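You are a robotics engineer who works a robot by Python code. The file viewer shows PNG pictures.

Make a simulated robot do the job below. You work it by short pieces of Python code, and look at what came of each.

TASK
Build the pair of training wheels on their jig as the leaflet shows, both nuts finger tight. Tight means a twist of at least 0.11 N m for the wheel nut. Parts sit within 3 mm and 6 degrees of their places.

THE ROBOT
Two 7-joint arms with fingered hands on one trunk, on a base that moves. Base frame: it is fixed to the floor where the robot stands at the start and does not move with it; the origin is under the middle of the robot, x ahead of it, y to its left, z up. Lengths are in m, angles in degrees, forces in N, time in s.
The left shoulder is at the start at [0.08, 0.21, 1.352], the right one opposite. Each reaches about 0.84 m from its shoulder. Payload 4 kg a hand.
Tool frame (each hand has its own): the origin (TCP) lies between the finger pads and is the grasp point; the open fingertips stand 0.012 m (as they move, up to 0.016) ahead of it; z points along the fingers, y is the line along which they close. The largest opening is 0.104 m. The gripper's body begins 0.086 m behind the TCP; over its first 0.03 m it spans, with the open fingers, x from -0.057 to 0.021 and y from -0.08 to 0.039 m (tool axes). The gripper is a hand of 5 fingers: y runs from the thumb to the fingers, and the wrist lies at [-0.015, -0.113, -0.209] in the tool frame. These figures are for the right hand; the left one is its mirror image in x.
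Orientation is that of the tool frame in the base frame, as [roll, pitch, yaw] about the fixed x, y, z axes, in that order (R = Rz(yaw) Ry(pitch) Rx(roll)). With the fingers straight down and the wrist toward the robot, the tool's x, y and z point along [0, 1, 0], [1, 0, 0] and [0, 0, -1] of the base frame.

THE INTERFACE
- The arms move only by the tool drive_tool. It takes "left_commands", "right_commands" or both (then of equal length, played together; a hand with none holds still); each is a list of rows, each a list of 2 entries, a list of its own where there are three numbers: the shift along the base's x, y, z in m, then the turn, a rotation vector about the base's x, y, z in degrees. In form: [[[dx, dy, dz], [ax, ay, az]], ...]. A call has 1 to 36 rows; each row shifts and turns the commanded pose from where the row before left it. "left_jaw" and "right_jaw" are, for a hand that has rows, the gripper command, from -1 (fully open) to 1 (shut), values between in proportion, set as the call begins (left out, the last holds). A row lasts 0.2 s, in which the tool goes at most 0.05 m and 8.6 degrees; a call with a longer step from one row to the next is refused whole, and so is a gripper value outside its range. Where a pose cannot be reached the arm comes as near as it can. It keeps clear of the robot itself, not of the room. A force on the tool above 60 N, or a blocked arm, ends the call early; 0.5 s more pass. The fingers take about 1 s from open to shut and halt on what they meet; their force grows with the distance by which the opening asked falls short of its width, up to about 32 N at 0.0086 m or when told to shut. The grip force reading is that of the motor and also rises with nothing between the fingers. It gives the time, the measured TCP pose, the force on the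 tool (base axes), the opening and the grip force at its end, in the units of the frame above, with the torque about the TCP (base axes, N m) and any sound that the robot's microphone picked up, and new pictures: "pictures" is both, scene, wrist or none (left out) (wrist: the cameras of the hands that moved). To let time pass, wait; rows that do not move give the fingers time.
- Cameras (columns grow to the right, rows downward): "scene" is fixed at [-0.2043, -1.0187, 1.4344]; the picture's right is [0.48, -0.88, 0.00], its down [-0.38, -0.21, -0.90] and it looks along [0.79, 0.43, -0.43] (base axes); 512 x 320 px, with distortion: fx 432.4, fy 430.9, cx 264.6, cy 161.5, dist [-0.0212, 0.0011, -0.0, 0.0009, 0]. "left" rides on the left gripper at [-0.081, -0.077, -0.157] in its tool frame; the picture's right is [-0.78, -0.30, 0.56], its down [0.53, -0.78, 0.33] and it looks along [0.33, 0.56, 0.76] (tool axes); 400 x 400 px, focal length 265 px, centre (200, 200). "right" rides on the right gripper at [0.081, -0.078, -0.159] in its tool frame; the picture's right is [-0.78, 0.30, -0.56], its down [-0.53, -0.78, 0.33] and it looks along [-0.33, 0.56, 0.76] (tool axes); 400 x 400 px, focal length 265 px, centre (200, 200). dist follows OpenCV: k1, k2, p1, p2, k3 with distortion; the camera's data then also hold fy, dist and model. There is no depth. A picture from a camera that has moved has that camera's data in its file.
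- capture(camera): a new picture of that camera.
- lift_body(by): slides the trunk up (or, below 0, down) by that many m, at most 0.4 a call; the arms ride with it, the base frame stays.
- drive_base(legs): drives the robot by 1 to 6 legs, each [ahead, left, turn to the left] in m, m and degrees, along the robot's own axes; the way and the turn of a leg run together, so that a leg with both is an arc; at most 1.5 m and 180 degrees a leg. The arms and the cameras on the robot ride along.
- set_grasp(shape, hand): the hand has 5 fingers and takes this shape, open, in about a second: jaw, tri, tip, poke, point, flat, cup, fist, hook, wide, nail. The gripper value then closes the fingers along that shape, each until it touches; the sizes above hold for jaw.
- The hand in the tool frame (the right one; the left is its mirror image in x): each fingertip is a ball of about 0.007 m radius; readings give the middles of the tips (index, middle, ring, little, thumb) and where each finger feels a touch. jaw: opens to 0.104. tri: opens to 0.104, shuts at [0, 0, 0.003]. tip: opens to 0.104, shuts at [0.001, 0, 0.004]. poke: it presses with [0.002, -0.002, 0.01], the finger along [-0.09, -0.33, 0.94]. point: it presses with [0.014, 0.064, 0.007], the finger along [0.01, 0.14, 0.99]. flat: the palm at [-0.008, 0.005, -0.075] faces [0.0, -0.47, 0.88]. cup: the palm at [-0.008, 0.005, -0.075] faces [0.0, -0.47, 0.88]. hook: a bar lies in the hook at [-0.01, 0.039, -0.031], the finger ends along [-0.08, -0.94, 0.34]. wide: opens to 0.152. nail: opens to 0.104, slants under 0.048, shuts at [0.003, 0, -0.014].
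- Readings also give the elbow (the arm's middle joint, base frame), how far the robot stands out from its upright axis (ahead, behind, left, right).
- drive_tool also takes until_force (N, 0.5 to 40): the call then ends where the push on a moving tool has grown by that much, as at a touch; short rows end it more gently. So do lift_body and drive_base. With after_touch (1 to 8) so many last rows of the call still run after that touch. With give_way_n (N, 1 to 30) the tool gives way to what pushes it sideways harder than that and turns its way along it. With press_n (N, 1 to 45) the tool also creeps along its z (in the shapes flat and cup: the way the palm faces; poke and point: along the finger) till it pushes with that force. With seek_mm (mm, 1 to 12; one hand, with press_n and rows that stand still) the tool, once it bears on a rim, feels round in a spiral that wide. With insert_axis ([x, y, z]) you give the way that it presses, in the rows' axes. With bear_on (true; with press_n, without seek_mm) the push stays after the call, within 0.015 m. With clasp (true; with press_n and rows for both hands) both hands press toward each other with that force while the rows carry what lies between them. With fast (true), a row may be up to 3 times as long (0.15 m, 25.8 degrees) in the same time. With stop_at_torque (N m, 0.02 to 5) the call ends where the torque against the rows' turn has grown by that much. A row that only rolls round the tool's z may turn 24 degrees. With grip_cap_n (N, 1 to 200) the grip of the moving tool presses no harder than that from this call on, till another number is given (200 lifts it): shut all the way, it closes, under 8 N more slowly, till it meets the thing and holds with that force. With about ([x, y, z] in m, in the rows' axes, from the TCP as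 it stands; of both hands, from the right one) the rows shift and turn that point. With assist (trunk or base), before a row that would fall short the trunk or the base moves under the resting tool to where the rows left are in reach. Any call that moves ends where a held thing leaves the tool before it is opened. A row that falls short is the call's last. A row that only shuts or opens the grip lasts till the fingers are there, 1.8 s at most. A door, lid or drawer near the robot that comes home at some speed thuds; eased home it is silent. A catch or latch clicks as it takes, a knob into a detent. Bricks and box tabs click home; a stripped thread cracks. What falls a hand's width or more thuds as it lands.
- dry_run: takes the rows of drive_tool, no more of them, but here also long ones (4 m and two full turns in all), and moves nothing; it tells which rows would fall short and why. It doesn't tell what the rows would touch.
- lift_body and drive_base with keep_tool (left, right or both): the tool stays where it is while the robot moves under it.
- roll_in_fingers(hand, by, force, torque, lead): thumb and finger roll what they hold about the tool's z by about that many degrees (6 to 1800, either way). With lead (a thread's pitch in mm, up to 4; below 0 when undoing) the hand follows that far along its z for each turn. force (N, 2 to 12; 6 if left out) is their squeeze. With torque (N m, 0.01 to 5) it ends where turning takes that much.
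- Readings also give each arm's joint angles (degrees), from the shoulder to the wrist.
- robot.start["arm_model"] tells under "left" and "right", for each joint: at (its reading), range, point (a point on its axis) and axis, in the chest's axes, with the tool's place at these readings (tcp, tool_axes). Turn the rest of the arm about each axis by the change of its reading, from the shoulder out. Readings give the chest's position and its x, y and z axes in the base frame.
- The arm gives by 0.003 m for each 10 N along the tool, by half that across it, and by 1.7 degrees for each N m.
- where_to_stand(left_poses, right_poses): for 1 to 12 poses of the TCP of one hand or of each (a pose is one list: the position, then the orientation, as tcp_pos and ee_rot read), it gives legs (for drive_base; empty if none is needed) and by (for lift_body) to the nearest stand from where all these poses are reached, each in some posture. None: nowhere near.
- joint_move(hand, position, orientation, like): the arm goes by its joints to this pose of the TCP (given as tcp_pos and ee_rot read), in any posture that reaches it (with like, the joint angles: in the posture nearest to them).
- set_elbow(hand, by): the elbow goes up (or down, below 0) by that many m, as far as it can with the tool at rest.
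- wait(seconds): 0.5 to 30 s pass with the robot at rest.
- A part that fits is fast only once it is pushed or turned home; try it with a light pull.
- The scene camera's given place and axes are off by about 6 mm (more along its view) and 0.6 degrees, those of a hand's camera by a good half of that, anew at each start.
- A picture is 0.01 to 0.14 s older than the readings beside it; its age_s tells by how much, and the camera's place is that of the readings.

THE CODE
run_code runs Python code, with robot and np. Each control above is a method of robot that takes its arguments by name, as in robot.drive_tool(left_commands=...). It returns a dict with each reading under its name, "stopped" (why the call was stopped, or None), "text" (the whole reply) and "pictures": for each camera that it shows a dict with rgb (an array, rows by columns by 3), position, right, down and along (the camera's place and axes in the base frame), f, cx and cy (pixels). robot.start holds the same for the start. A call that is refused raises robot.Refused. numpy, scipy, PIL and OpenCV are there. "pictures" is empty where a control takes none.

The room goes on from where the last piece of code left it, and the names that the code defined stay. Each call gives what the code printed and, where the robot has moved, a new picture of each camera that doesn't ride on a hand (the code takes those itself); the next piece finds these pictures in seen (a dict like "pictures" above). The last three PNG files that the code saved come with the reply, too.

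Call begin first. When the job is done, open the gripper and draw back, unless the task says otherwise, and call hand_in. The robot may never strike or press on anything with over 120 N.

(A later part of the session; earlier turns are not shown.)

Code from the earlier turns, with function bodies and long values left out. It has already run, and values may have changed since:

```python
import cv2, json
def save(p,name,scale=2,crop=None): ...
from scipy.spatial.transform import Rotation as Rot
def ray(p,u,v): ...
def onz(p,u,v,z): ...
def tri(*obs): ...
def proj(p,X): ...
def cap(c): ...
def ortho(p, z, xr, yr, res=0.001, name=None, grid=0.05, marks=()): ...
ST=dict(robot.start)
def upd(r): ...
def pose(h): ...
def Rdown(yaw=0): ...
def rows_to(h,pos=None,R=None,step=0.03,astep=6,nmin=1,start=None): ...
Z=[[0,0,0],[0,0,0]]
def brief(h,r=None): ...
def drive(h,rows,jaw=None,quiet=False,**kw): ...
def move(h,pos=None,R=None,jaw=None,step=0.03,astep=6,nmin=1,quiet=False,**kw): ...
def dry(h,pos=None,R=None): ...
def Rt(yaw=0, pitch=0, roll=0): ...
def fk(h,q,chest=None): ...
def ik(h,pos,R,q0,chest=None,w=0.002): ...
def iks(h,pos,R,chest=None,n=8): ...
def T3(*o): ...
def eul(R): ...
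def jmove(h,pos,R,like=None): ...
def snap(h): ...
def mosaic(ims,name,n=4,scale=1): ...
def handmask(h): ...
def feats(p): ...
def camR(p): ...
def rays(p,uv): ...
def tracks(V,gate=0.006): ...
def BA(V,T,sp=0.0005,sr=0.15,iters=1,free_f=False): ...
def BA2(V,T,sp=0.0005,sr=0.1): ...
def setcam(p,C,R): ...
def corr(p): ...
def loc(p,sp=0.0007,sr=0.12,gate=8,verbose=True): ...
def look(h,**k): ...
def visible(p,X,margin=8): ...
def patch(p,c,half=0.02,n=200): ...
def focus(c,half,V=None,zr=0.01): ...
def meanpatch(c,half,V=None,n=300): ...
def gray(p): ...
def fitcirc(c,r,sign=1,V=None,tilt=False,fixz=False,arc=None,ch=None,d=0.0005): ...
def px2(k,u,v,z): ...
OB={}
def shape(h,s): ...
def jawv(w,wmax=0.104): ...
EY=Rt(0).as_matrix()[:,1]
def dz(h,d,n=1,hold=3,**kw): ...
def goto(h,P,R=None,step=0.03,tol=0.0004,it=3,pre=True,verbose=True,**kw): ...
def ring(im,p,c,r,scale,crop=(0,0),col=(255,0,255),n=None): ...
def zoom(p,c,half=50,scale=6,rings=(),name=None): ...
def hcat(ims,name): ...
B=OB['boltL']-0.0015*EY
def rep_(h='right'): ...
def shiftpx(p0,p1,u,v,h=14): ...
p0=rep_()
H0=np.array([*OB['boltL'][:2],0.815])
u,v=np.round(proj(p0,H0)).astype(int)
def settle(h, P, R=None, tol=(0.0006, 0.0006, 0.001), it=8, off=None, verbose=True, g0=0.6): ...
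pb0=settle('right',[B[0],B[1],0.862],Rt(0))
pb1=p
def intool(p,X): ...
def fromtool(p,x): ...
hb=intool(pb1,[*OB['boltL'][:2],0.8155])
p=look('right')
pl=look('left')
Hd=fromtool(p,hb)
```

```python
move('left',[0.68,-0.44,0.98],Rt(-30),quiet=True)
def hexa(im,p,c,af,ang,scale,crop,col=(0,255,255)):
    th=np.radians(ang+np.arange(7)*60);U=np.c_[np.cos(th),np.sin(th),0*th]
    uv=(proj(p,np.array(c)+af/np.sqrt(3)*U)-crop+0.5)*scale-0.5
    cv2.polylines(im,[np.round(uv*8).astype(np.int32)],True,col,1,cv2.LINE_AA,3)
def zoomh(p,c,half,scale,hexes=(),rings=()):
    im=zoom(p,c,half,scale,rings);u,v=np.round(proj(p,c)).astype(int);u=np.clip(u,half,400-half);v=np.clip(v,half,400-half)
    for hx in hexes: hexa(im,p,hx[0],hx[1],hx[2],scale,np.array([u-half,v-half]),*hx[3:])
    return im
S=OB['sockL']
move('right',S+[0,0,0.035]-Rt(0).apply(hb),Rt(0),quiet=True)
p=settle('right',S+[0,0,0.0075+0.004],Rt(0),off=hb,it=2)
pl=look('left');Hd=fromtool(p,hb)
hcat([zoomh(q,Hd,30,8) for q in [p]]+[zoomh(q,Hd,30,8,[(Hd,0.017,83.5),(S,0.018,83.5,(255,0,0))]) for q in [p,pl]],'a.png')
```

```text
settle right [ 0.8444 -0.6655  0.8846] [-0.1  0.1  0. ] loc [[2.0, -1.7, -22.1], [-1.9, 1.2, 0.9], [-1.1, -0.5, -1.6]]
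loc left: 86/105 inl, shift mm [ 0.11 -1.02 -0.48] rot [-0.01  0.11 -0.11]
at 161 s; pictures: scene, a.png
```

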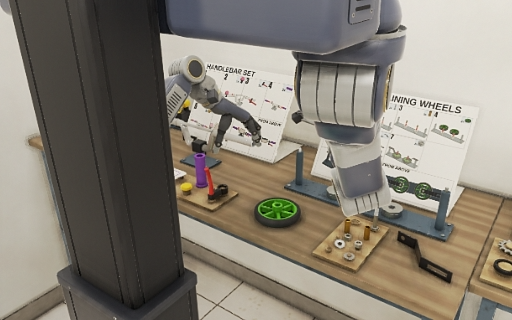

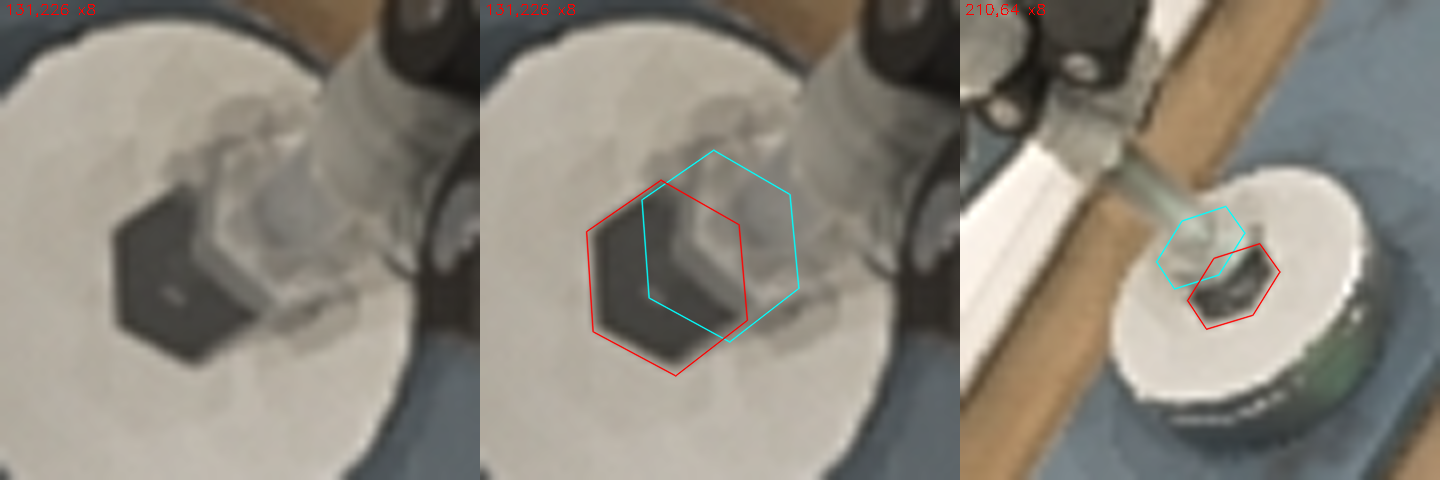

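```python
r=upd(robot.wait(seconds=0.5));brief('right',r);print(ST['right_fingertips'])
p=look('right');pl=look('left');Hd=fromtool(p,hb)
hcat([zoom(pb1,(190,250),60,4),zoom(p,(190,250),60,4),zoom(pl,Hd,60,4)],'a.png')
```

```text
right t=161.6 pos [ 0.844  -0.6669  0.8843] rot [179.9, 0.0, 83.4] F [0.0, -0.1, 0.0] M [0.01, 0.0, 0.0] open 0.0000 grip 6.9
   > left_mean force: [0.07, 0.32, -0.09]
   > right_mean force: [0.11, 0.19, 0.25]
[[0.0077, 0.001, 0.0027], [-0.0079, 0.0034, 0.0033], [-0.0253, -0.0053, -0.0649], [-0.0366, -0.006, -0.07], [0.0003, -0.0012, 0.0022]]
loc right: 61/98 inl, shift mm [-0.32 -0.32  0.15] rot [-0.02 -0.01 -0.05]
loc left: 89/109 inl, shift mm [-0.04 -0.88 -0.42] rot [-0.03  0.12 -0.12]
at 164 s; pictures: scene, a.png
```

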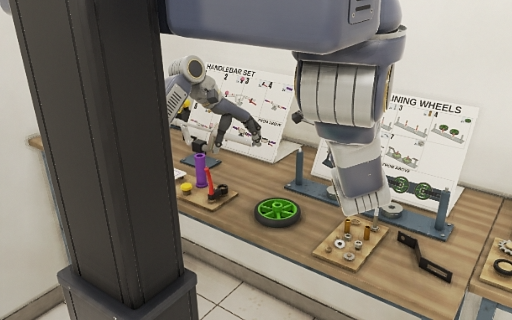

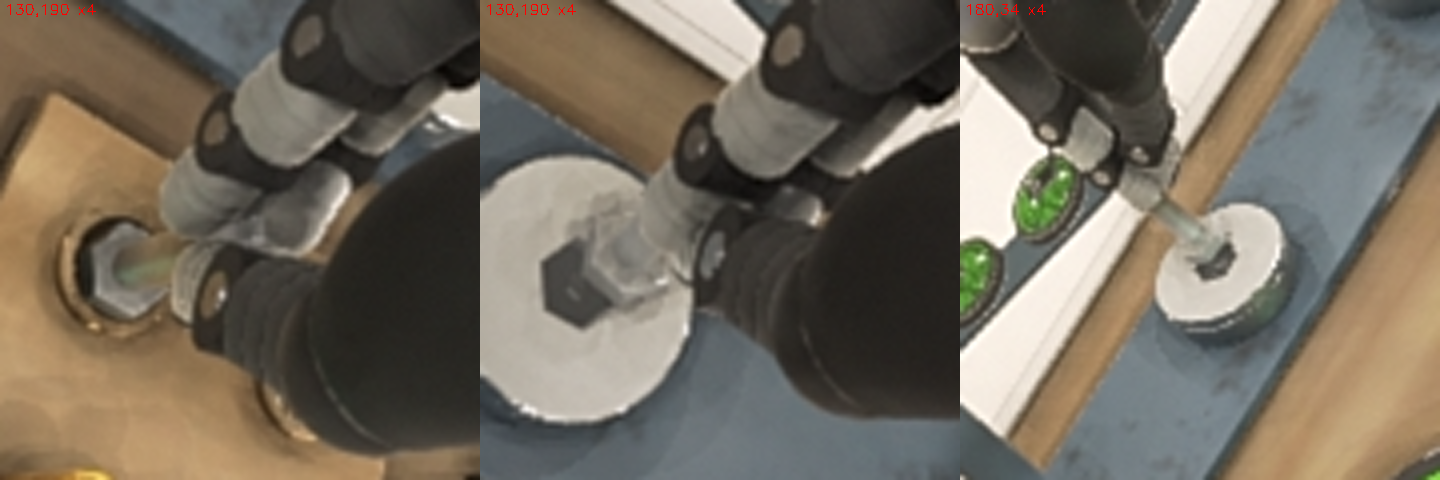

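```python
print(r['text'])
print(tri((p,166.2,252.5),(pl,240.2,94.2)))
move('left',[0.76,-0.46,0.98],Rt(-55,10),quiet=True)
pl2=look('left')
hcat([zoom(p,(175,255),30,8),zoom(pl,Hd+[0,0,0.02],30,8),zoom(pl2,Hd+[0,0,0.02],40,6)],'a.png');save(pl2,'b.png',2)
```

```text
t: 161.6
left_tcp_pos: [0.6804, -0.4416, 0.9793]
left_ee_rot: [179.9, 0.2, 53.6]
left_ft_force: [0.3, -0.5, -0.2]
left_mean force: [0.07, 0.32, -0.09]
left_moment: [0.0, 0.03, 0.01]
left_opening: 0.1036
left_finger_force: 0.0
left_shape: jaw
left_fingertips: [[-0.0061, 0.0572, 0.0032], [0.0117, 0.059, 0.0037], [0.0282, 0.0607, -0.001], [0.0428, 0.057, -0.0193], [0.0002, -0.0589, 0.0021]]
left_joint angles: [67.8, 16.7, -53.4, 115.1, 37.5, -92.7, -29.9]
left_elbow: [0.3566, -0.3549, 1.0076]
right_tcp_pos: [0.844, -0.6669, 0.8843]
right_ee_rot: [179.9, 0.0, 83.4]
right_ft_force: [0.0, -0.1, 0.0]
right_mean force: [0.11, 0.19, 0.25]
right_moment: [0.01, 0.0, 0.0]
right_opening: 0.0
right_finger_force: 6.9
right_shape: tri
right_fingertips: [[0.0077, 0.001, 0.0027], [-0.0079, 0.0034, 0.0033], [-0.0253, -0.0053, -0.0649], [-0.0366, -0.006, -0.07], [0.0003, -0.0012, 0.0022]]
right_joint angles: [-14.2, 41.2, -28.8, 55.8, -6.1, -64.6, 43.5]
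right_elbow: [0.4762, -0.8339, 1.058]
trunk travel left (down, up): [-0.671, 0.169]
robot x, y, heading: [0.2382, -0.6297, -5.7]
stands out: [0.656, 0.27, 0.353, 0.287]
chest position: [0.2386, -0.6309, 1.2962]
chest axes: [[0.9948, -0.1018, -0.0024], [0.1018, 0.9948, -0.0008], [0.0025, 0.0005, 1.0]]
(array([ 0.8546, -0.6732,  0.829 ]), [5.251853356175891e-05, 5.2518533561939003e-05])
loc left: 123/141 inl, shift mm [-0.2   0.09 -0.21] rot [-0.03  0.03 -0.09]
at 167 s; pictures: scene, a.png, b.png
```

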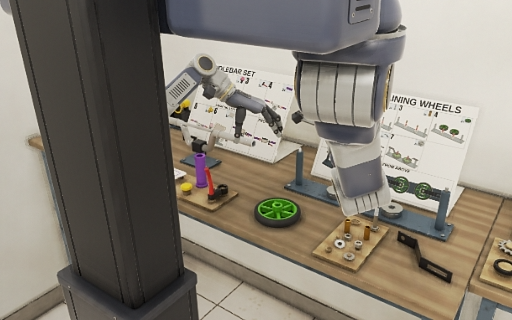

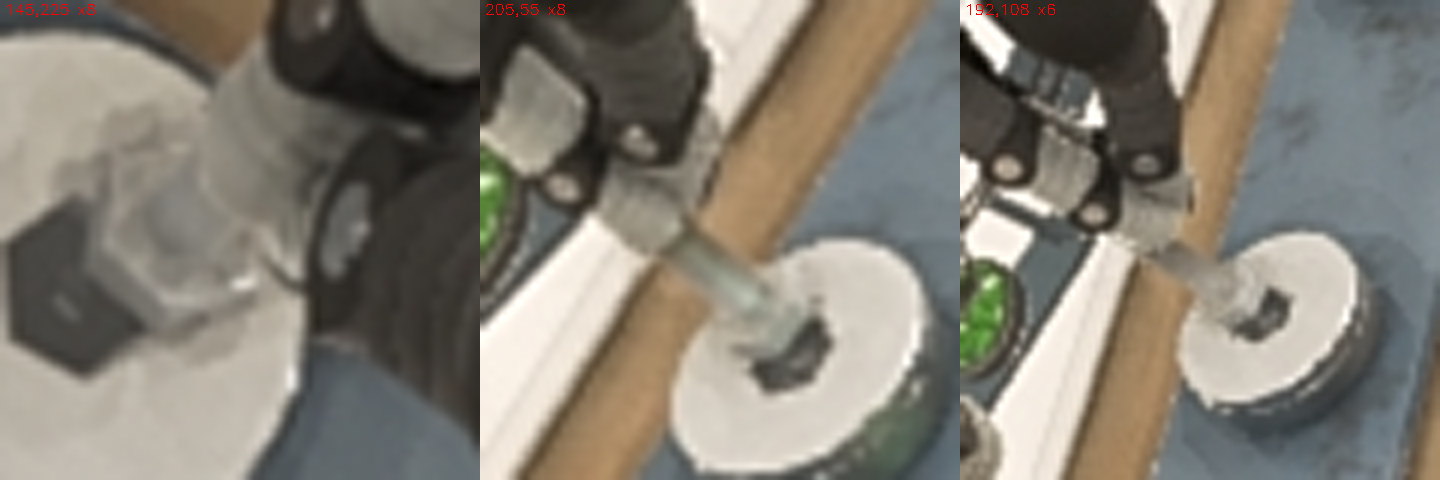

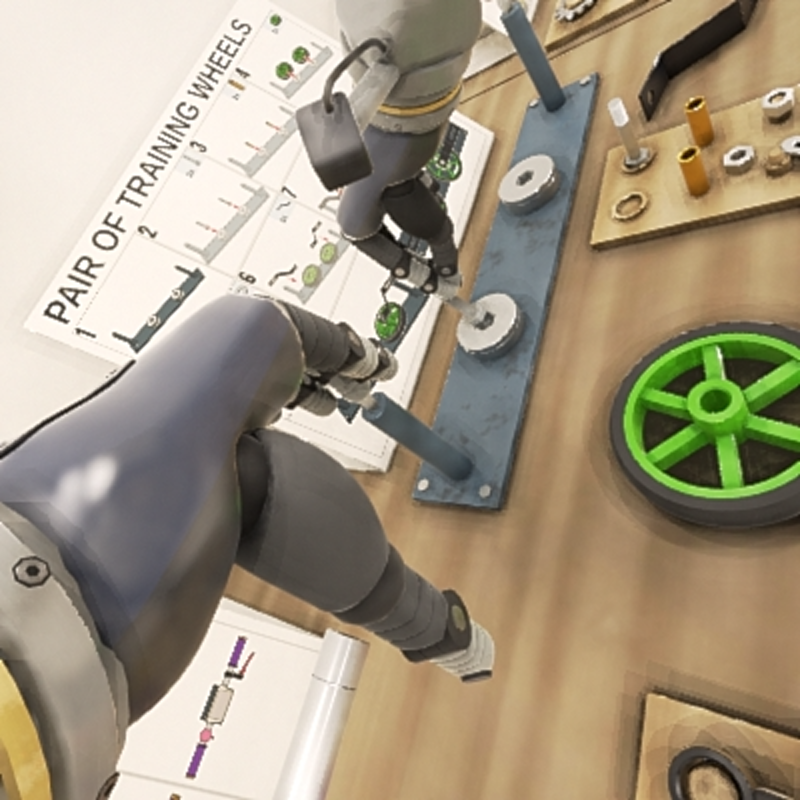

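```python
def line3(im,p,A,Bp,scale,crop,col=(0,255,0)):
    uv=(proj(p,np.array([A,Bp]))-crop+0.5)*scale-0.5
    cv2.polylines(im,[np.round(uv*8).astype(np.int32)],False,col,1,cv2.LINE_AA,3)
def cropof(p,c,half):
    u,v=np.round(proj(p,c)).astype(int);return np.array([np.clip(u,half,400-half)-half,np.clip(v,half,400-half)-half])
for z in [0.829,0.8335,0.838]: print(onz(p,166.8,252.5,z))
C=onz(p,166.8,252.5,0.8335)
ims=[]
for q in [p,pl,pl2]:
    c=C+[0,0,0.02];im=zoom(q,c,30,8,[(C+[0,0,0.054],0.005),(C,0.005),(C+[0,0,0.036],0.005)]);cr=cropof(q,c,30)
    hexa(im,q,C,0.017,83.5-10,8,cr);line3(im,q,C,C+[0,0,0.054],8,cr)
    for i in (0,1,4):
        X=fromtool(p,ST['right_fingertips'][i]);uv=(proj(q,X)-cr+.5)*8;cv2.circle(im,tuple(int(a) for a in uv),int(0.007*265/((X-q['position'])@q['along'])*8),(255,255,0),1)
    ims.append(im)
hcat(ims,'a.png')
```

```text
[ 0.8548 -0.6737  0.829 ]
[ 0.8532 -0.6717  0.8335]
[ 0.8516 -0.6698  0.838 ]
at 167 s; pictures: a.png
```

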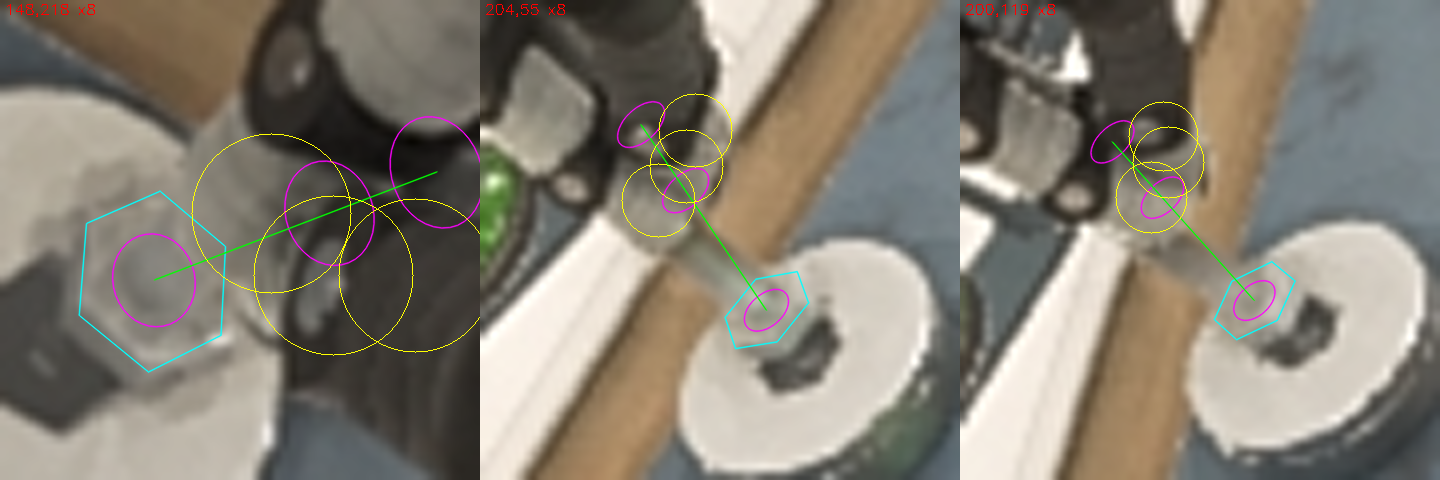

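```python
def plane(p,a,b):
    o,d1=ray(p,*a);_,d2=ray(p,*b);n=np.cross(d1,d2);return o,n/np.linalg.norm(n)
n1=plane(pl,(239.8,94.5),(228.5,84.5))[1];n2=plane(pl2,(233.9,155.4),(224.5,150.4))[1]
for ang in [35,45,55,65]:
    n3=plane(p,(166.3,253),(166.3+10*np.cos(np.radians(ang)),253-10*np.sin(np.radians(ang))))[1]
    w,v=np.linalg.eigh(sum(np.outer(n,n) for n in (n1,n2,n3)));d=v[:,0]*np.sign(v[2,0]);print(ang,d,w[0],intool(p,C+0.054*d))
dry('left',[0.84,-0.47,1.0],Rt(-100,15))
```

```text
35 [0.2038 0.0848 0.9753] 0.009606597123018434 [ 0.0025  0.0204 -0.0016]
45 [ 0.4344 -0.0344  0.9   ] 0.0001097807373653241 [-0.0024  0.0336  0.0025]
55 [0.0705 0.2346 0.9695] 0.006055921408605152 [ 0.0097  0.0124 -0.0013]
65 [-0.1221  0.3413  0.932 ] 0.00906613882167766 [0.0143 0.0014 0.0007]
every row is in reach
left fingertips at the last pose, as now bent (base frame): [[0.817, -0.524, 1.012], [0.833, -0.53, 1.011], [0.849, -0.535, 1.015], [0.866, -0.532, 1.033], [0.855, -0.417, 0.983]]
at 170 s; pictures: scene
```

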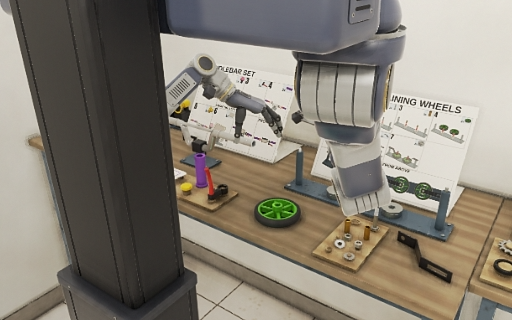

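```python
def shift(h,d,n=1,hold=1,**kw): 
    d=np.array(d,float)/n;return drive(h,[[list(map(float,d)),[0,0,0]]]*n+[Z]*hold,**kw)
shift('right',-0.003*EY,3,2)
p3=look('right');pl3=look('left')
hcat([zoom(p3,C+[0,0,0.02],40,6),zoom(pl3,C+[0,0,0.02],40,6),zoom(pl2,C+[0,0,0.02],40,6)],'a.png')
```

```text
right t=172.7 pos [ 0.8431 -0.6649  0.883 ] rot [-180.0, 0.0, 83.4] F [0.3, 0.1, 0.8] M [0.02, 0.01, -0.01] open 0.0000 grip 6.7
   > left_mean force: [0.06, -0.09, 0.17]
   > right_mean force: [-0.32, 0.25, -0.42]
   > right joints allow a turn about the tool's z of: [60.0, -90.0]
loc right: 66/104 inl, shift mm [0.17 0.4  0.26] rot [ 0.01 -0.15  0.05]
loc left: 135/155 inl, shift mm [-0.12  0.01 -0.09] rot [-0.01  0.04 -0.08]
at 174 s; pictures: scene, a.png
```

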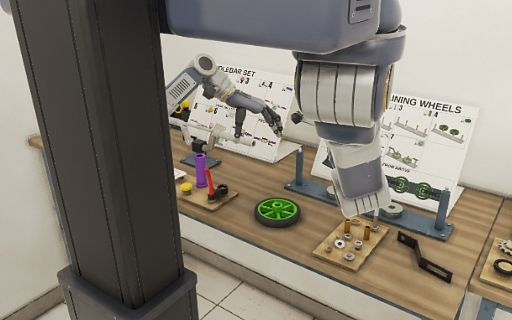

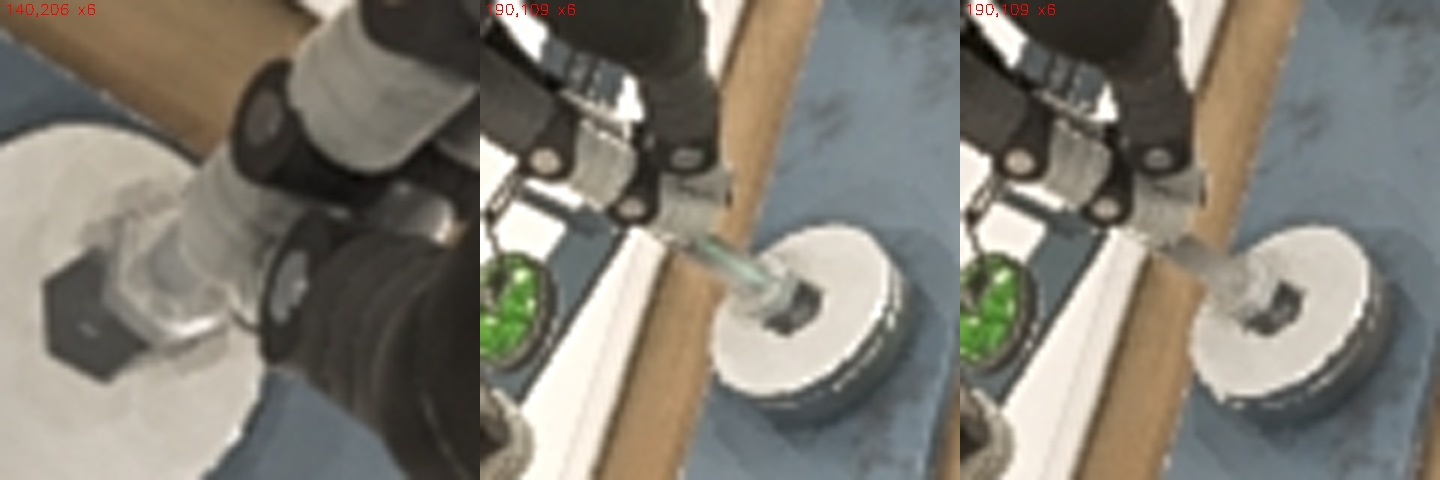

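```python
move('left',[0.80,-0.45,1.03],Rt(-75,10),quiet=True)
move('left',[0.88,-0.46,1.03],Rt(-100,10))
pl4=look('left');p4=look('right')
hcat([zoom(p4,C+[0,0,0.02],40,6),zoom(pl4,C+[0,0,0.02],30,8,[(C+[0,0,0.054],0.005)]),zoom(pl4,C+[0,0,0.02],30,8)],'a.png');save(pl4,'b.png',2)
```

```text
left t=179.6 pos [ 0.8723 -0.4597  1.0311] rot [169.7, 0.1, -13.9] F [0.4, 0.5, 0.2] M [0.0, 0.0, 0.0] open 0.1036 grip 0.1
   > left hand out of reach, approached as far as the arm can: row 5 (row 5: joint 4 at its end (1 is at the shoulder); short by 0.008 m and 2.0 degrees)
   > left joints allow a turn about the tool's z of: [0.0, -220.0]
loc: few matches 2
loc right: 77/117 inl, shift mm [0.12 0.47 0.75] rot [ 0.05 -0.09  0.07]
at 182 s; pictures: scene, a.png, b.png
```

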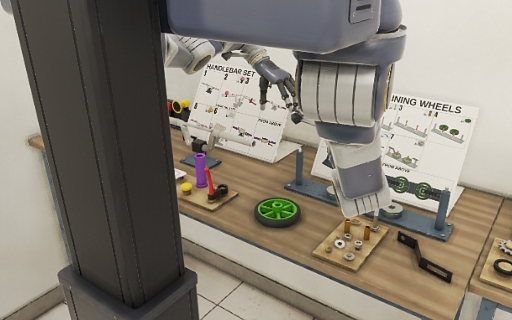

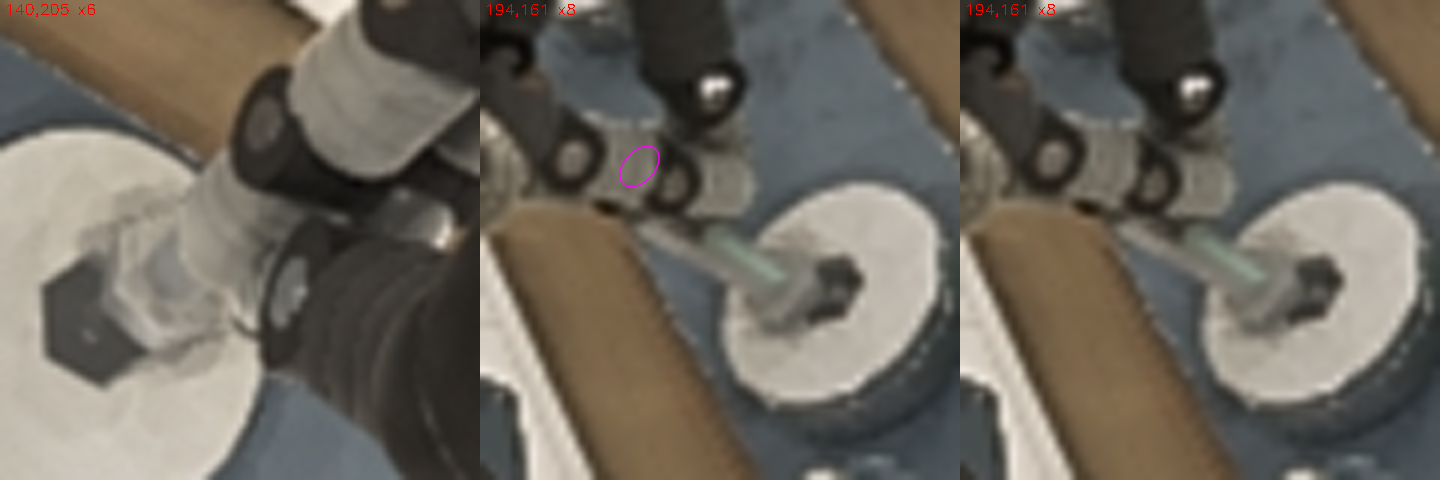

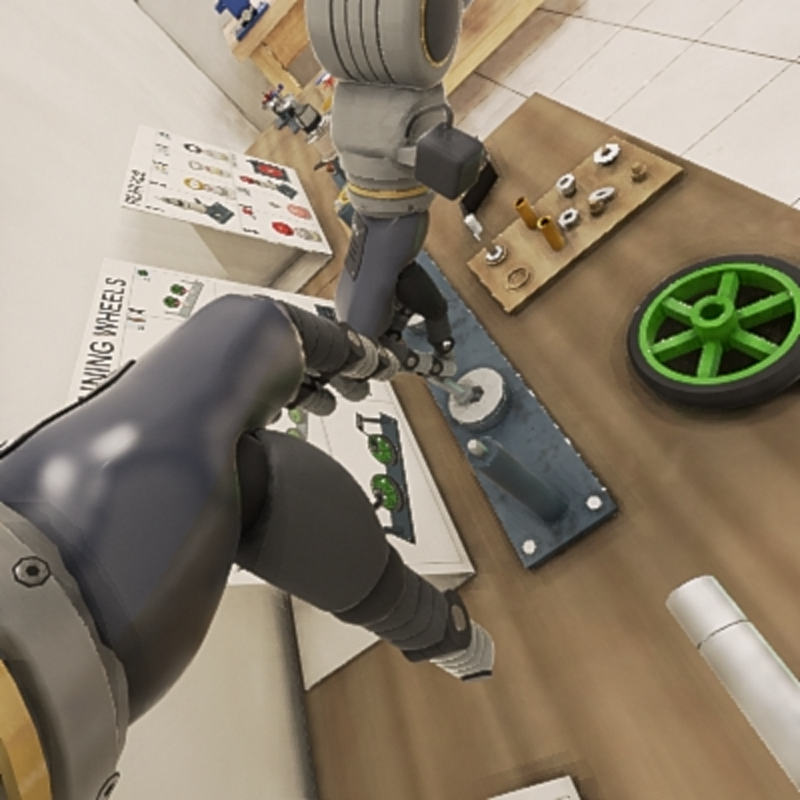

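```python
print(tri((pl4,214.6,189.1),(pl3,216.7,146.5)))
ims=[]
for k in range(3):
    shift('right',-0.005*EY+[0,0,0.001],6,1,quiet=True)
    q=look('left',verbose=False);ims.append(zoom(q,C+[0,0,0.02],30,8))
hcat(ims,'a.png');brief('right')
```

```text
(array([ 0.8607, -0.6618,  0.8794]), [0.0017441753246535206, 0.001744175324653512])
right t=192.8 pos [ 0.8273 -0.6643  0.8882] rot [179.9, 0.0, 83.4] F [-0.4, 0.0, 0.3] M [0.01, 0.02, 0.0] open 0.0000 grip 6.8
at 193 s; pictures: scene, a.png
```

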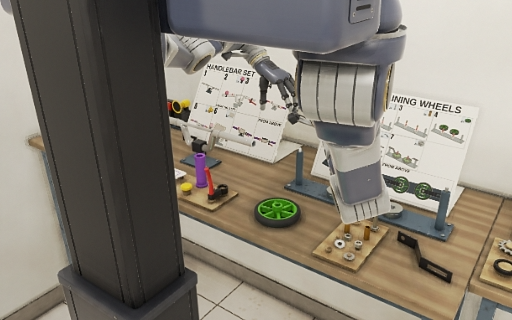

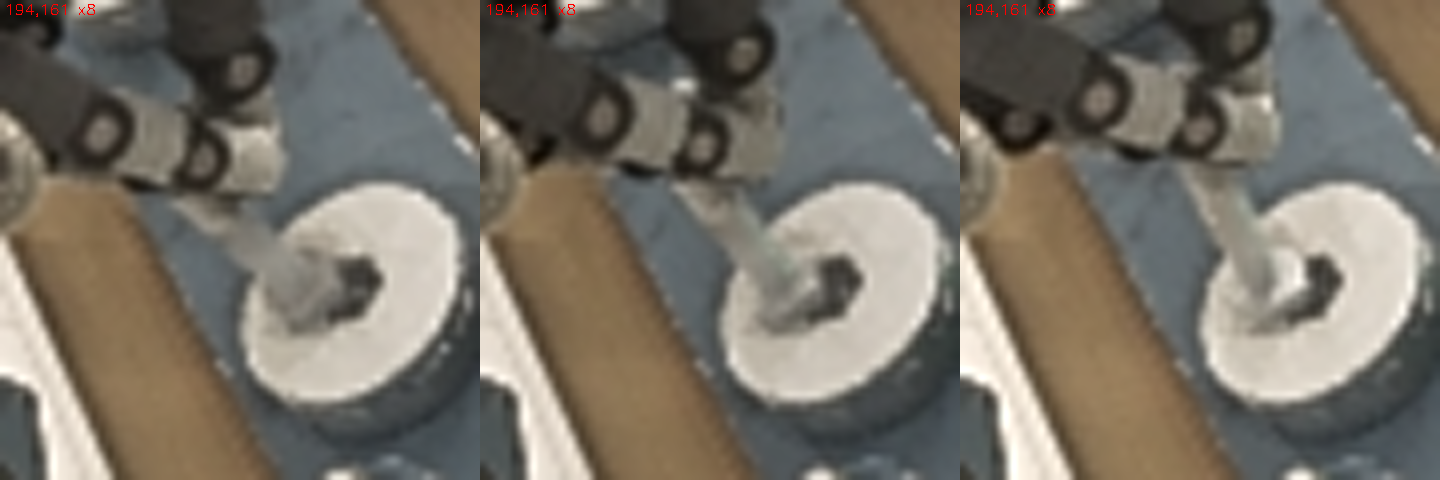

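```python
p5=look('right');pl5=look('left')
move('left',[0.76,-0.46,0.99],Rt(-55,10),quiet=True)
pl6=look('left')
ims=[]
for q in [p5,pl5,pl6]:
    c=C+[0,0,0.02];im=zoom(q,c,30,8,[(C+[0,0,0.054],0.005),(S,0.001)]);cr=cropof(q,c,30);line3(im,q,C,C+[0,0,0.054],8,cr);ims.append(im)
hcat(ims,'a.png')
```

```text
loc right: 86/124 inl, shift mm [ 0.01 -0.91  0.61] rot [-0.06 -0.06 -0.06]
loc left: 3/6 inl, shift mm [ 0.06 -0.11  0.08] rot [-0.05 -0.01  0.05]
loc left: 126/147 inl, shift mm [ 0.45  0.12 -0.39] rot [0.01 0.01 0.05]
at 201 s; pictures: scene, a.png
```

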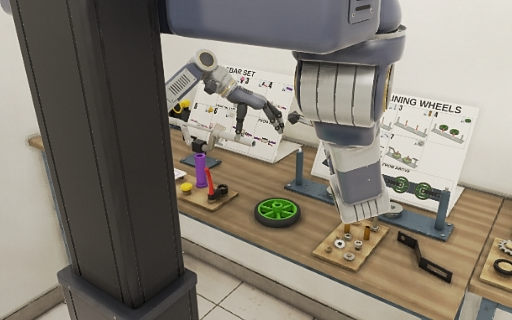

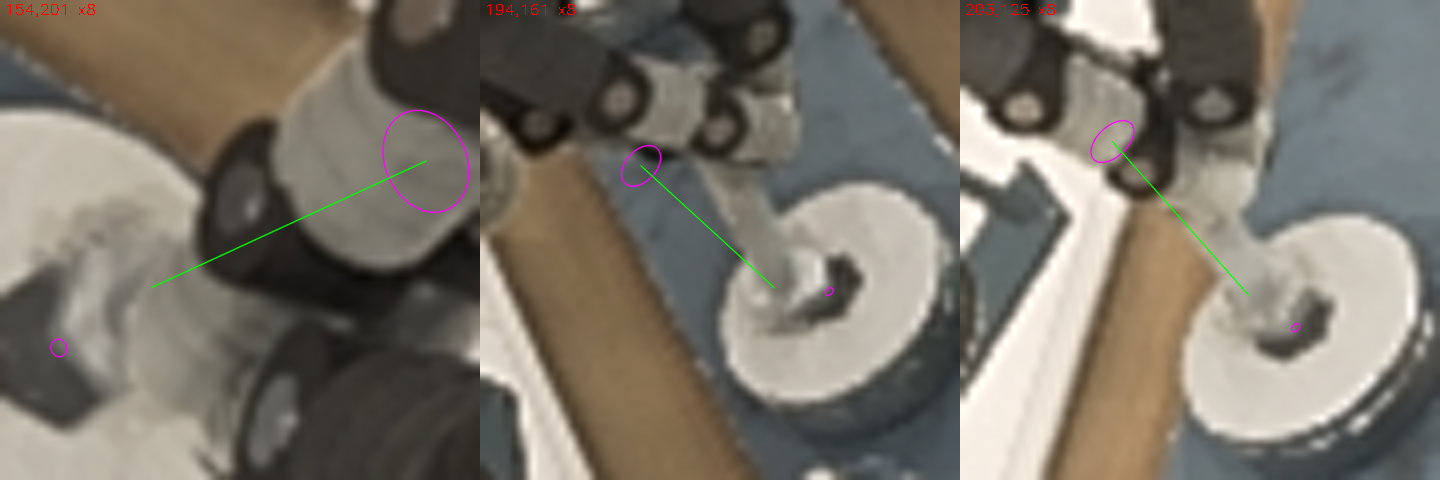

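```python
move('left',[0.80,-0.45,1.03],Rt(-75,10),quiet=True)
move('left',[0.86,-0.46,1.02],Rt(-97,8),quiet=True)
def sv(c=None,half=30,sc=6):
    q=look('left',verbose=False);c=C+[0,0,0.02];im=zoom(q,c,half,sc,[(C+[0,0,0.054],0.005)]);line3(im,q,C,C+[0,0,0.054],sc,cropof(q,c,half));return im
ims=[sv()]
for k in range(3):
    shift('right',0.004*EY,5,1,quiet=True);ims.append(sv());brief('right')
hcat(ims,'a.png')
```

```text
right t=210.2 pos [ 0.8308 -0.6664  0.8879] rot [179.9, 0.0, 83.4] F [-0.5, -0.6, 0.8] M [0.0, -0.01, -0.02] open 0.0000 grip 6.8
right t=213.6 pos [ 0.8353 -0.6665  0.8886] rot [179.9, 0.0, 83.4] F [0.4, -0.3, -0.3] M [0.02, -0.01, -0.01] open 0.0000 grip 7.0
right t=217.1 pos [ 0.8406 -0.6679  0.8877] rot [179.9, 0.0, 83.4] F [-0.6, 0.3, -0.3] M [0.01, -0.01, 0.0] open 0.0000 grip 6.9
at 217 s; pictures: scene, a.png
```

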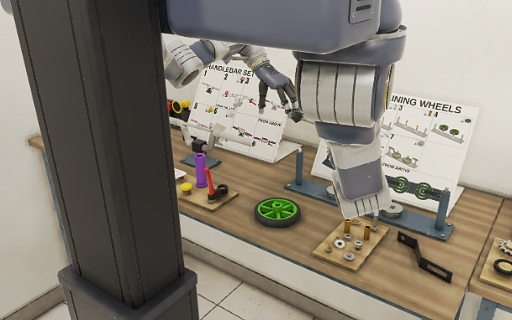

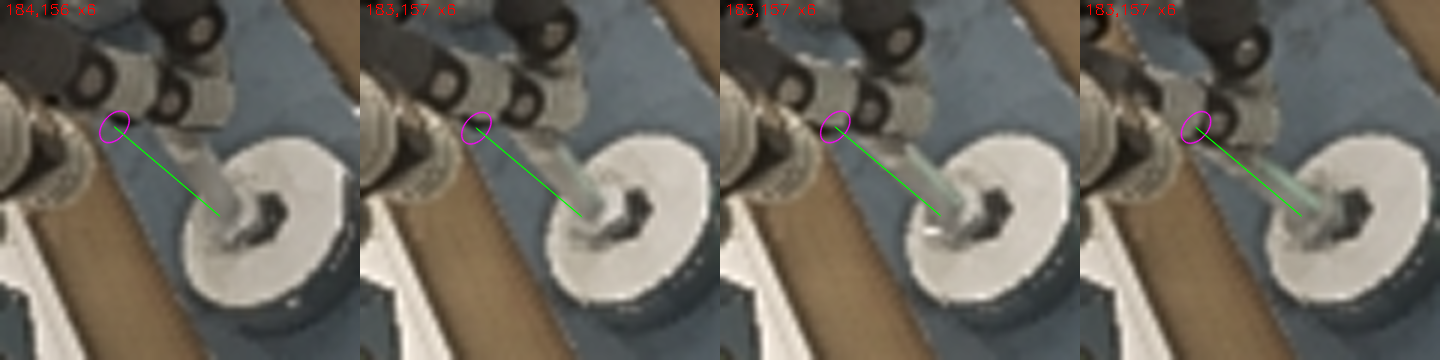

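```python
ims=[]
for k in range(3):
    shift('right',[0,0,0.003],4,1,quiet=True);ims.append(sv(sc=8));brief('right')
hcat(ims,'a.png')
```

```text
right t=220.4 pos [ 0.8398 -0.6681  0.89  ] rot [179.9, 0.0, 83.4] F [0.5, -0.1, -0.1] M [-0.04, -0.02, 0.0] open 0.0000 grip 6.7
right t=223.7 pos [ 0.8391 -0.6661  0.893 ] rot [179.9, 0.0, 83.4] F [-0.6, -1.6, -1.0] M [0.03, 0.01, 0.03] open 0.0000 grip 7.0
right t=226.9 pos [ 0.8396 -0.6663  0.897 ] rot [179.9, 0.0, 83.4] F [0.5, 0.1, -1.2] M [0.01, -0.02, -0.01] open 0.0000 grip 7.2
at 227 s; pictures: scene, a.png
```

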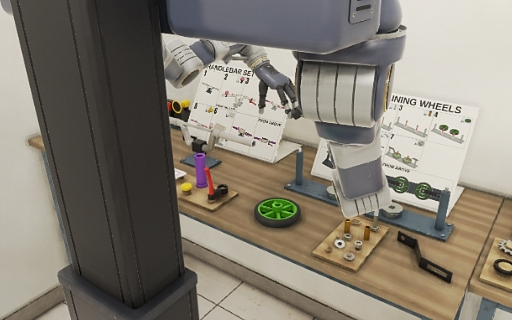

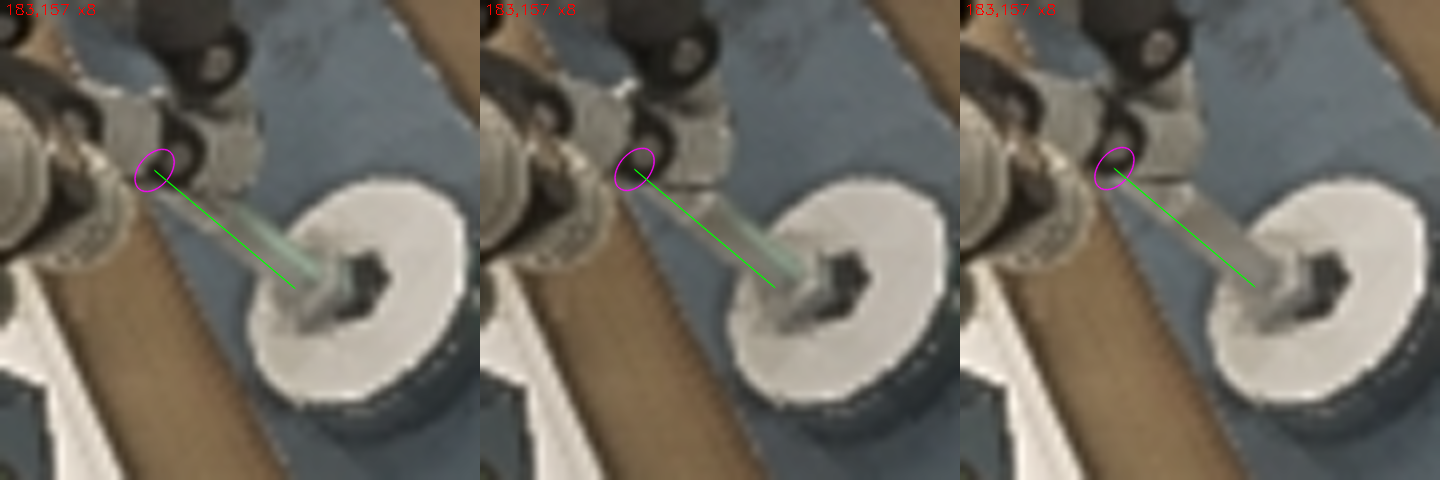

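```python
ims=[]
for k in range(3):
    shift('right',[0.0005,0,0.0025],4,2,quiet=True);ims.append(sv(sc=8));brief('right')
hcat(ims,'a.png')
```

```text
right t=230.5 pos [ 0.8389 -0.6672  0.9006] rot [179.9, 0.0, 83.4] F [-0.1, 0.2, -0.3] M [0.0, 0.0, 0.01] open 0.0000 grip 6.2
right t=233.9 pos [ 0.841  -0.6664  0.9024] rot [179.9, 0.0, 83.4] F [0.1, -0.5, 0.2] M [0.0, 0.0, 0.0] open 0.0000 grip 7.2
right t=237.3 pos [ 0.84   -0.6679  0.904 ] rot [179.9, 0.0, 83.4] F [0.2, -0.5, 0.1] M [-0.03, 0.02, 0.01] open 0.0000 grip 6.6
at 238 s; pictures: scene, a.png
```

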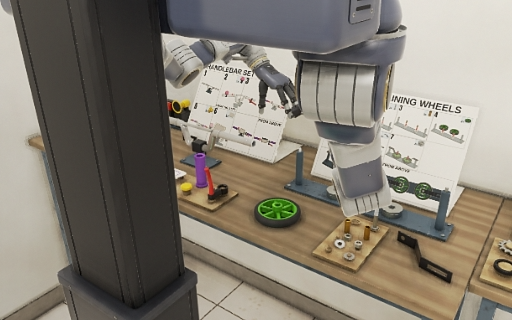

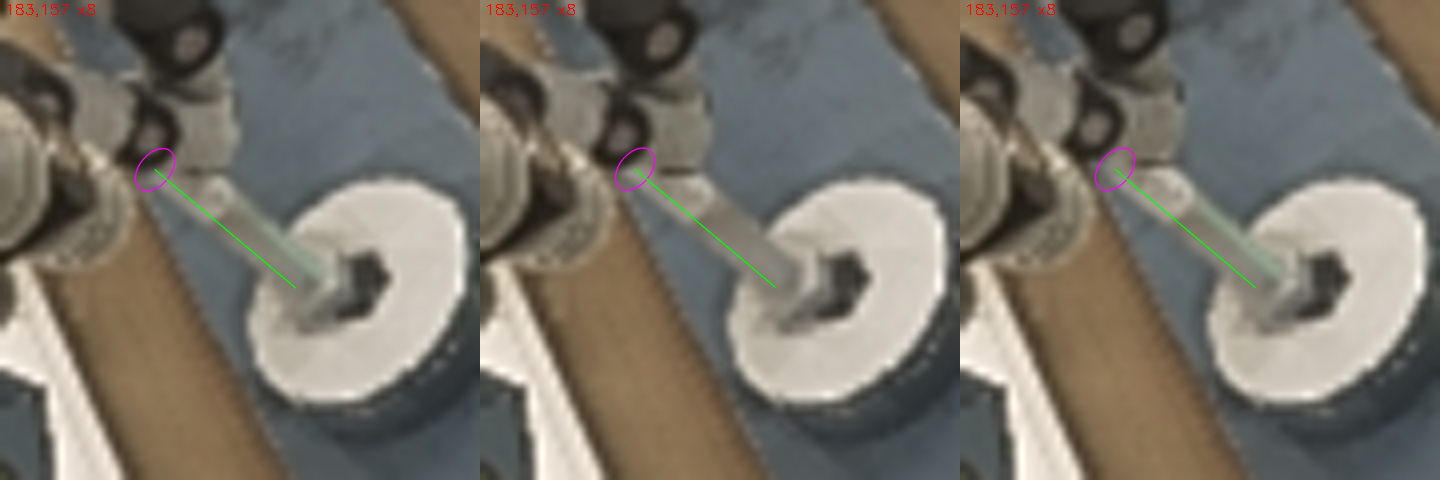

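```python
ims=[]
for k in range(3):
    shift('right',[0.0,0,0.004],4,2,quiet=True);ims.append(sv(sc=8));brief('right')
hcat(ims,'a.png')
```

```text
right t=240.9 pos [ 0.8397 -0.6664  0.9083] rot [179.9, 0.0, 83.4] F [-0.1, 0.4, 0.6] M [0.02, -0.04, -0.01] open 0.0000 grip 6.9
right t=244.3 pos [ 0.8409 -0.6654  0.9128] rot [179.9, 0.0, 83.4] F [-0.7, 0.5, 0.9] M [-0.03, -0.01, 0.0] open 0.0000 grip 6.9
right t=247.7 pos [ 0.8401 -0.667   0.917 ] rot [179.9, 0.0, 83.4] F [-1.2, 1.6, 0.1] M [0.04, -0.05, -0.02] open 0.0000 grip 7.2
at 248 s; pictures: scene, a.png
```

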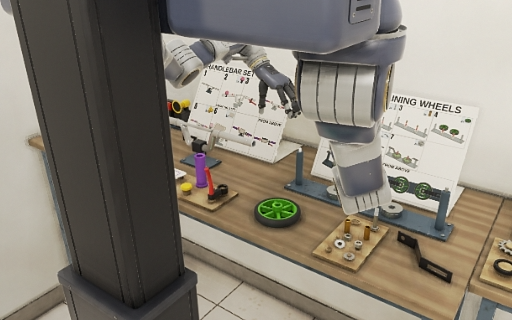

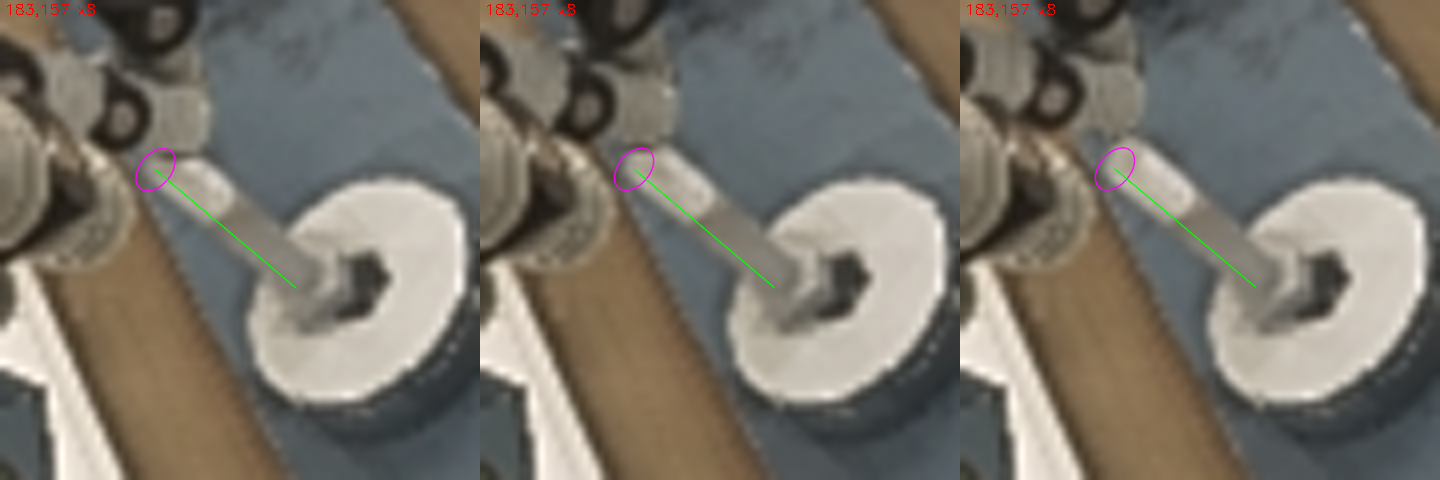

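```python
move('left',[0.80,-0.45,1.03],Rt(-75,10),quiet=True)
move('left',[0.70,-0.45,0.99],Rt(-35,0),quiet=True)
move('right',[0.835,-0.667,0.94],Rt(0),quiet=True)
shape('right','tip');drive('right',[Z]*2,jaw=jawv(0.03),quiet=True)
V=[look('left')]
for P,y in [([0.80,-0.70,0.94],0),([0.83,-0.72,0.93],-20),([0.80,-0.66,0.93],-10),([0.84,-0.70,0.925],15)]:
    move('right',P,Rt(y),quiet=True);V.append(look('right'))
top=fitcirc([0.850,-0.671,0.8875],0.005,V=V)
ims=[zoom(q,C+[0,0,0.02],40,4,[(top,0.005)]) for q in V]
mosaic(ims+[cv2.resize(patch(q,[top[0],top[1],0.8335],0.02),(320,320)) for q in V],'a.png',5)
```

```text
loc left: 125/145 inl, shift mm [-0.44  0.03  0.4 ] rot [0.01 0.01 0.  ]
loc right: 163/191 inl, shift mm [ 0.5  -0.09  0.54] rot [ 0.   -0.2  -0.03]
loc right: 178/229 inl, shift mm [0.71 0.46 0.29] rot [-0.   -0.07  0.08]
loc right: 160/205 inl, shift mm [ 0.8   0.12 -0.17] rot [-0.09 -0.02  0.07]
loc right: 116/140 inl, shift mm [-0.62  0.15 -0.33] rot [-0.01 -0.09 -0.02]
circle [ 0.8507 -0.6718  0.8864] dia 11.3 score 0.41 5
at 262 s; pictures: scene, a.png
```

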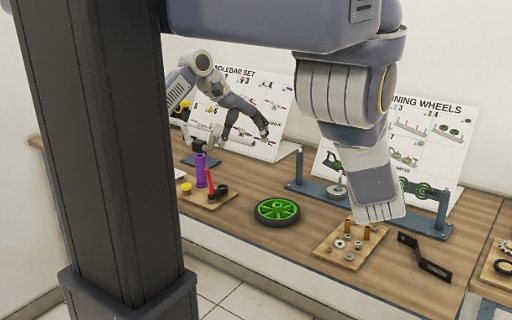

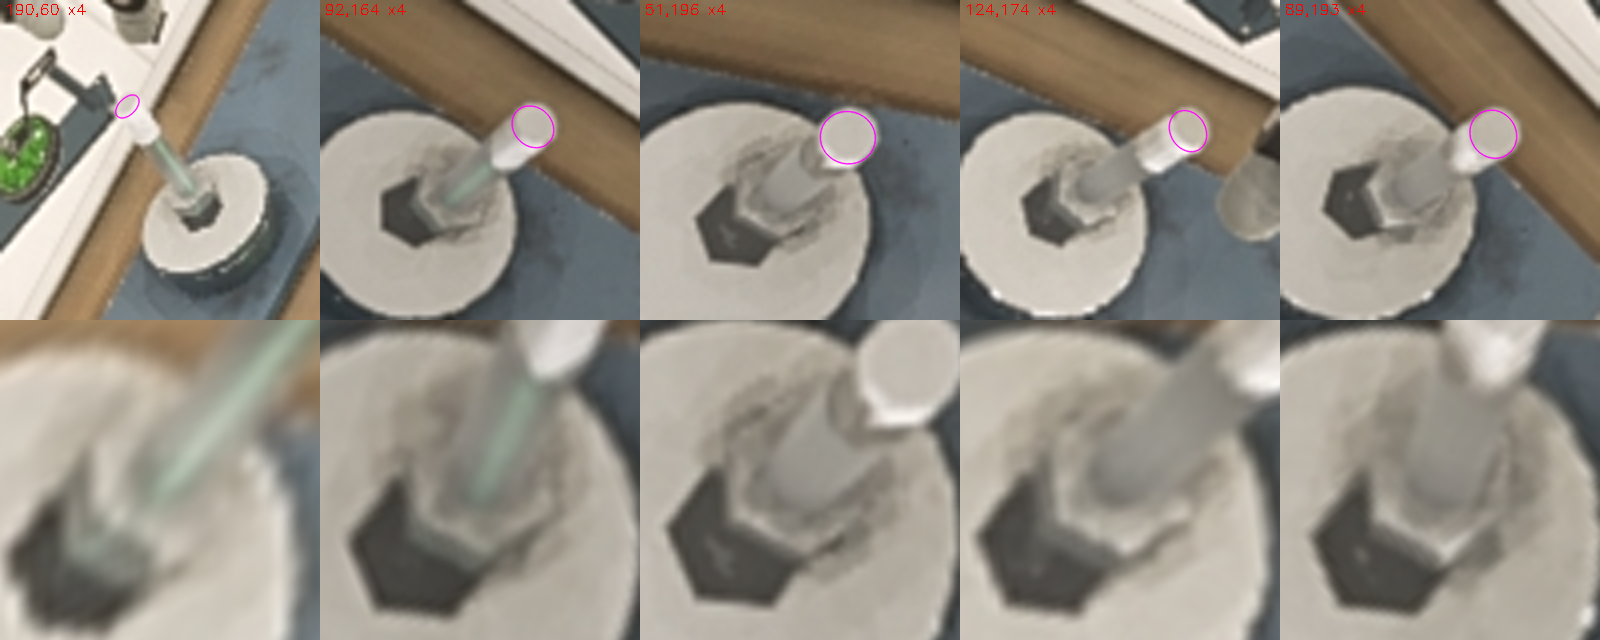

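```python
BT=np.array([0.8507,-0.6718,0.8868])
move('right',[BT[0],BT[1],0.915],Rt(-12),quiet=True)
settle('right',[BT[0],BT[1],0.905],Rt(-12),off=[0.0005,0,0],it=1)
move('right',[BT[0],BT[1],0.879],None,step=0.008,quiet=True)
p0=settle('right',[BT[0],BT[1],0.8785],Rt(-12),off=[0.0005,0,0],tol=(0.0007,0.0006,0.0015),it=12)
pl0=look('left')
print(ST['right_fingertips'])
hcat([zoom(p0,BT-[0,0,0.02],40,8),zoom(pl0,BT-[0,0,0.02],40,8)],'a.png')
```

```text
settle right [ 0.8494 -0.6712  0.9042] [ 0.  -0.1  0.1] loc [[0.7, -0.9, -11.9], [1.2, -1.1, 0.8]]
settle right [ 0.8501 -0.6724  0.8785] [-0.1 -0.1  0.1] loc [[0.5, 0.1, 0.0]]
loc left: 95/110 inl, shift mm [-0.54  0.04  0.36] rot [0.01 0.01 0.01]
[[0.0003, 0.022, 0.0043], [-0.0089, -0.0043, -0.0465], [-0.0249, -0.0076, -0.0571], [-0.0364, -0.0075, -0.0622], [-0.0008, -0.0233, 0.0033]]
at 265 s; pictures: scene, a.png
```

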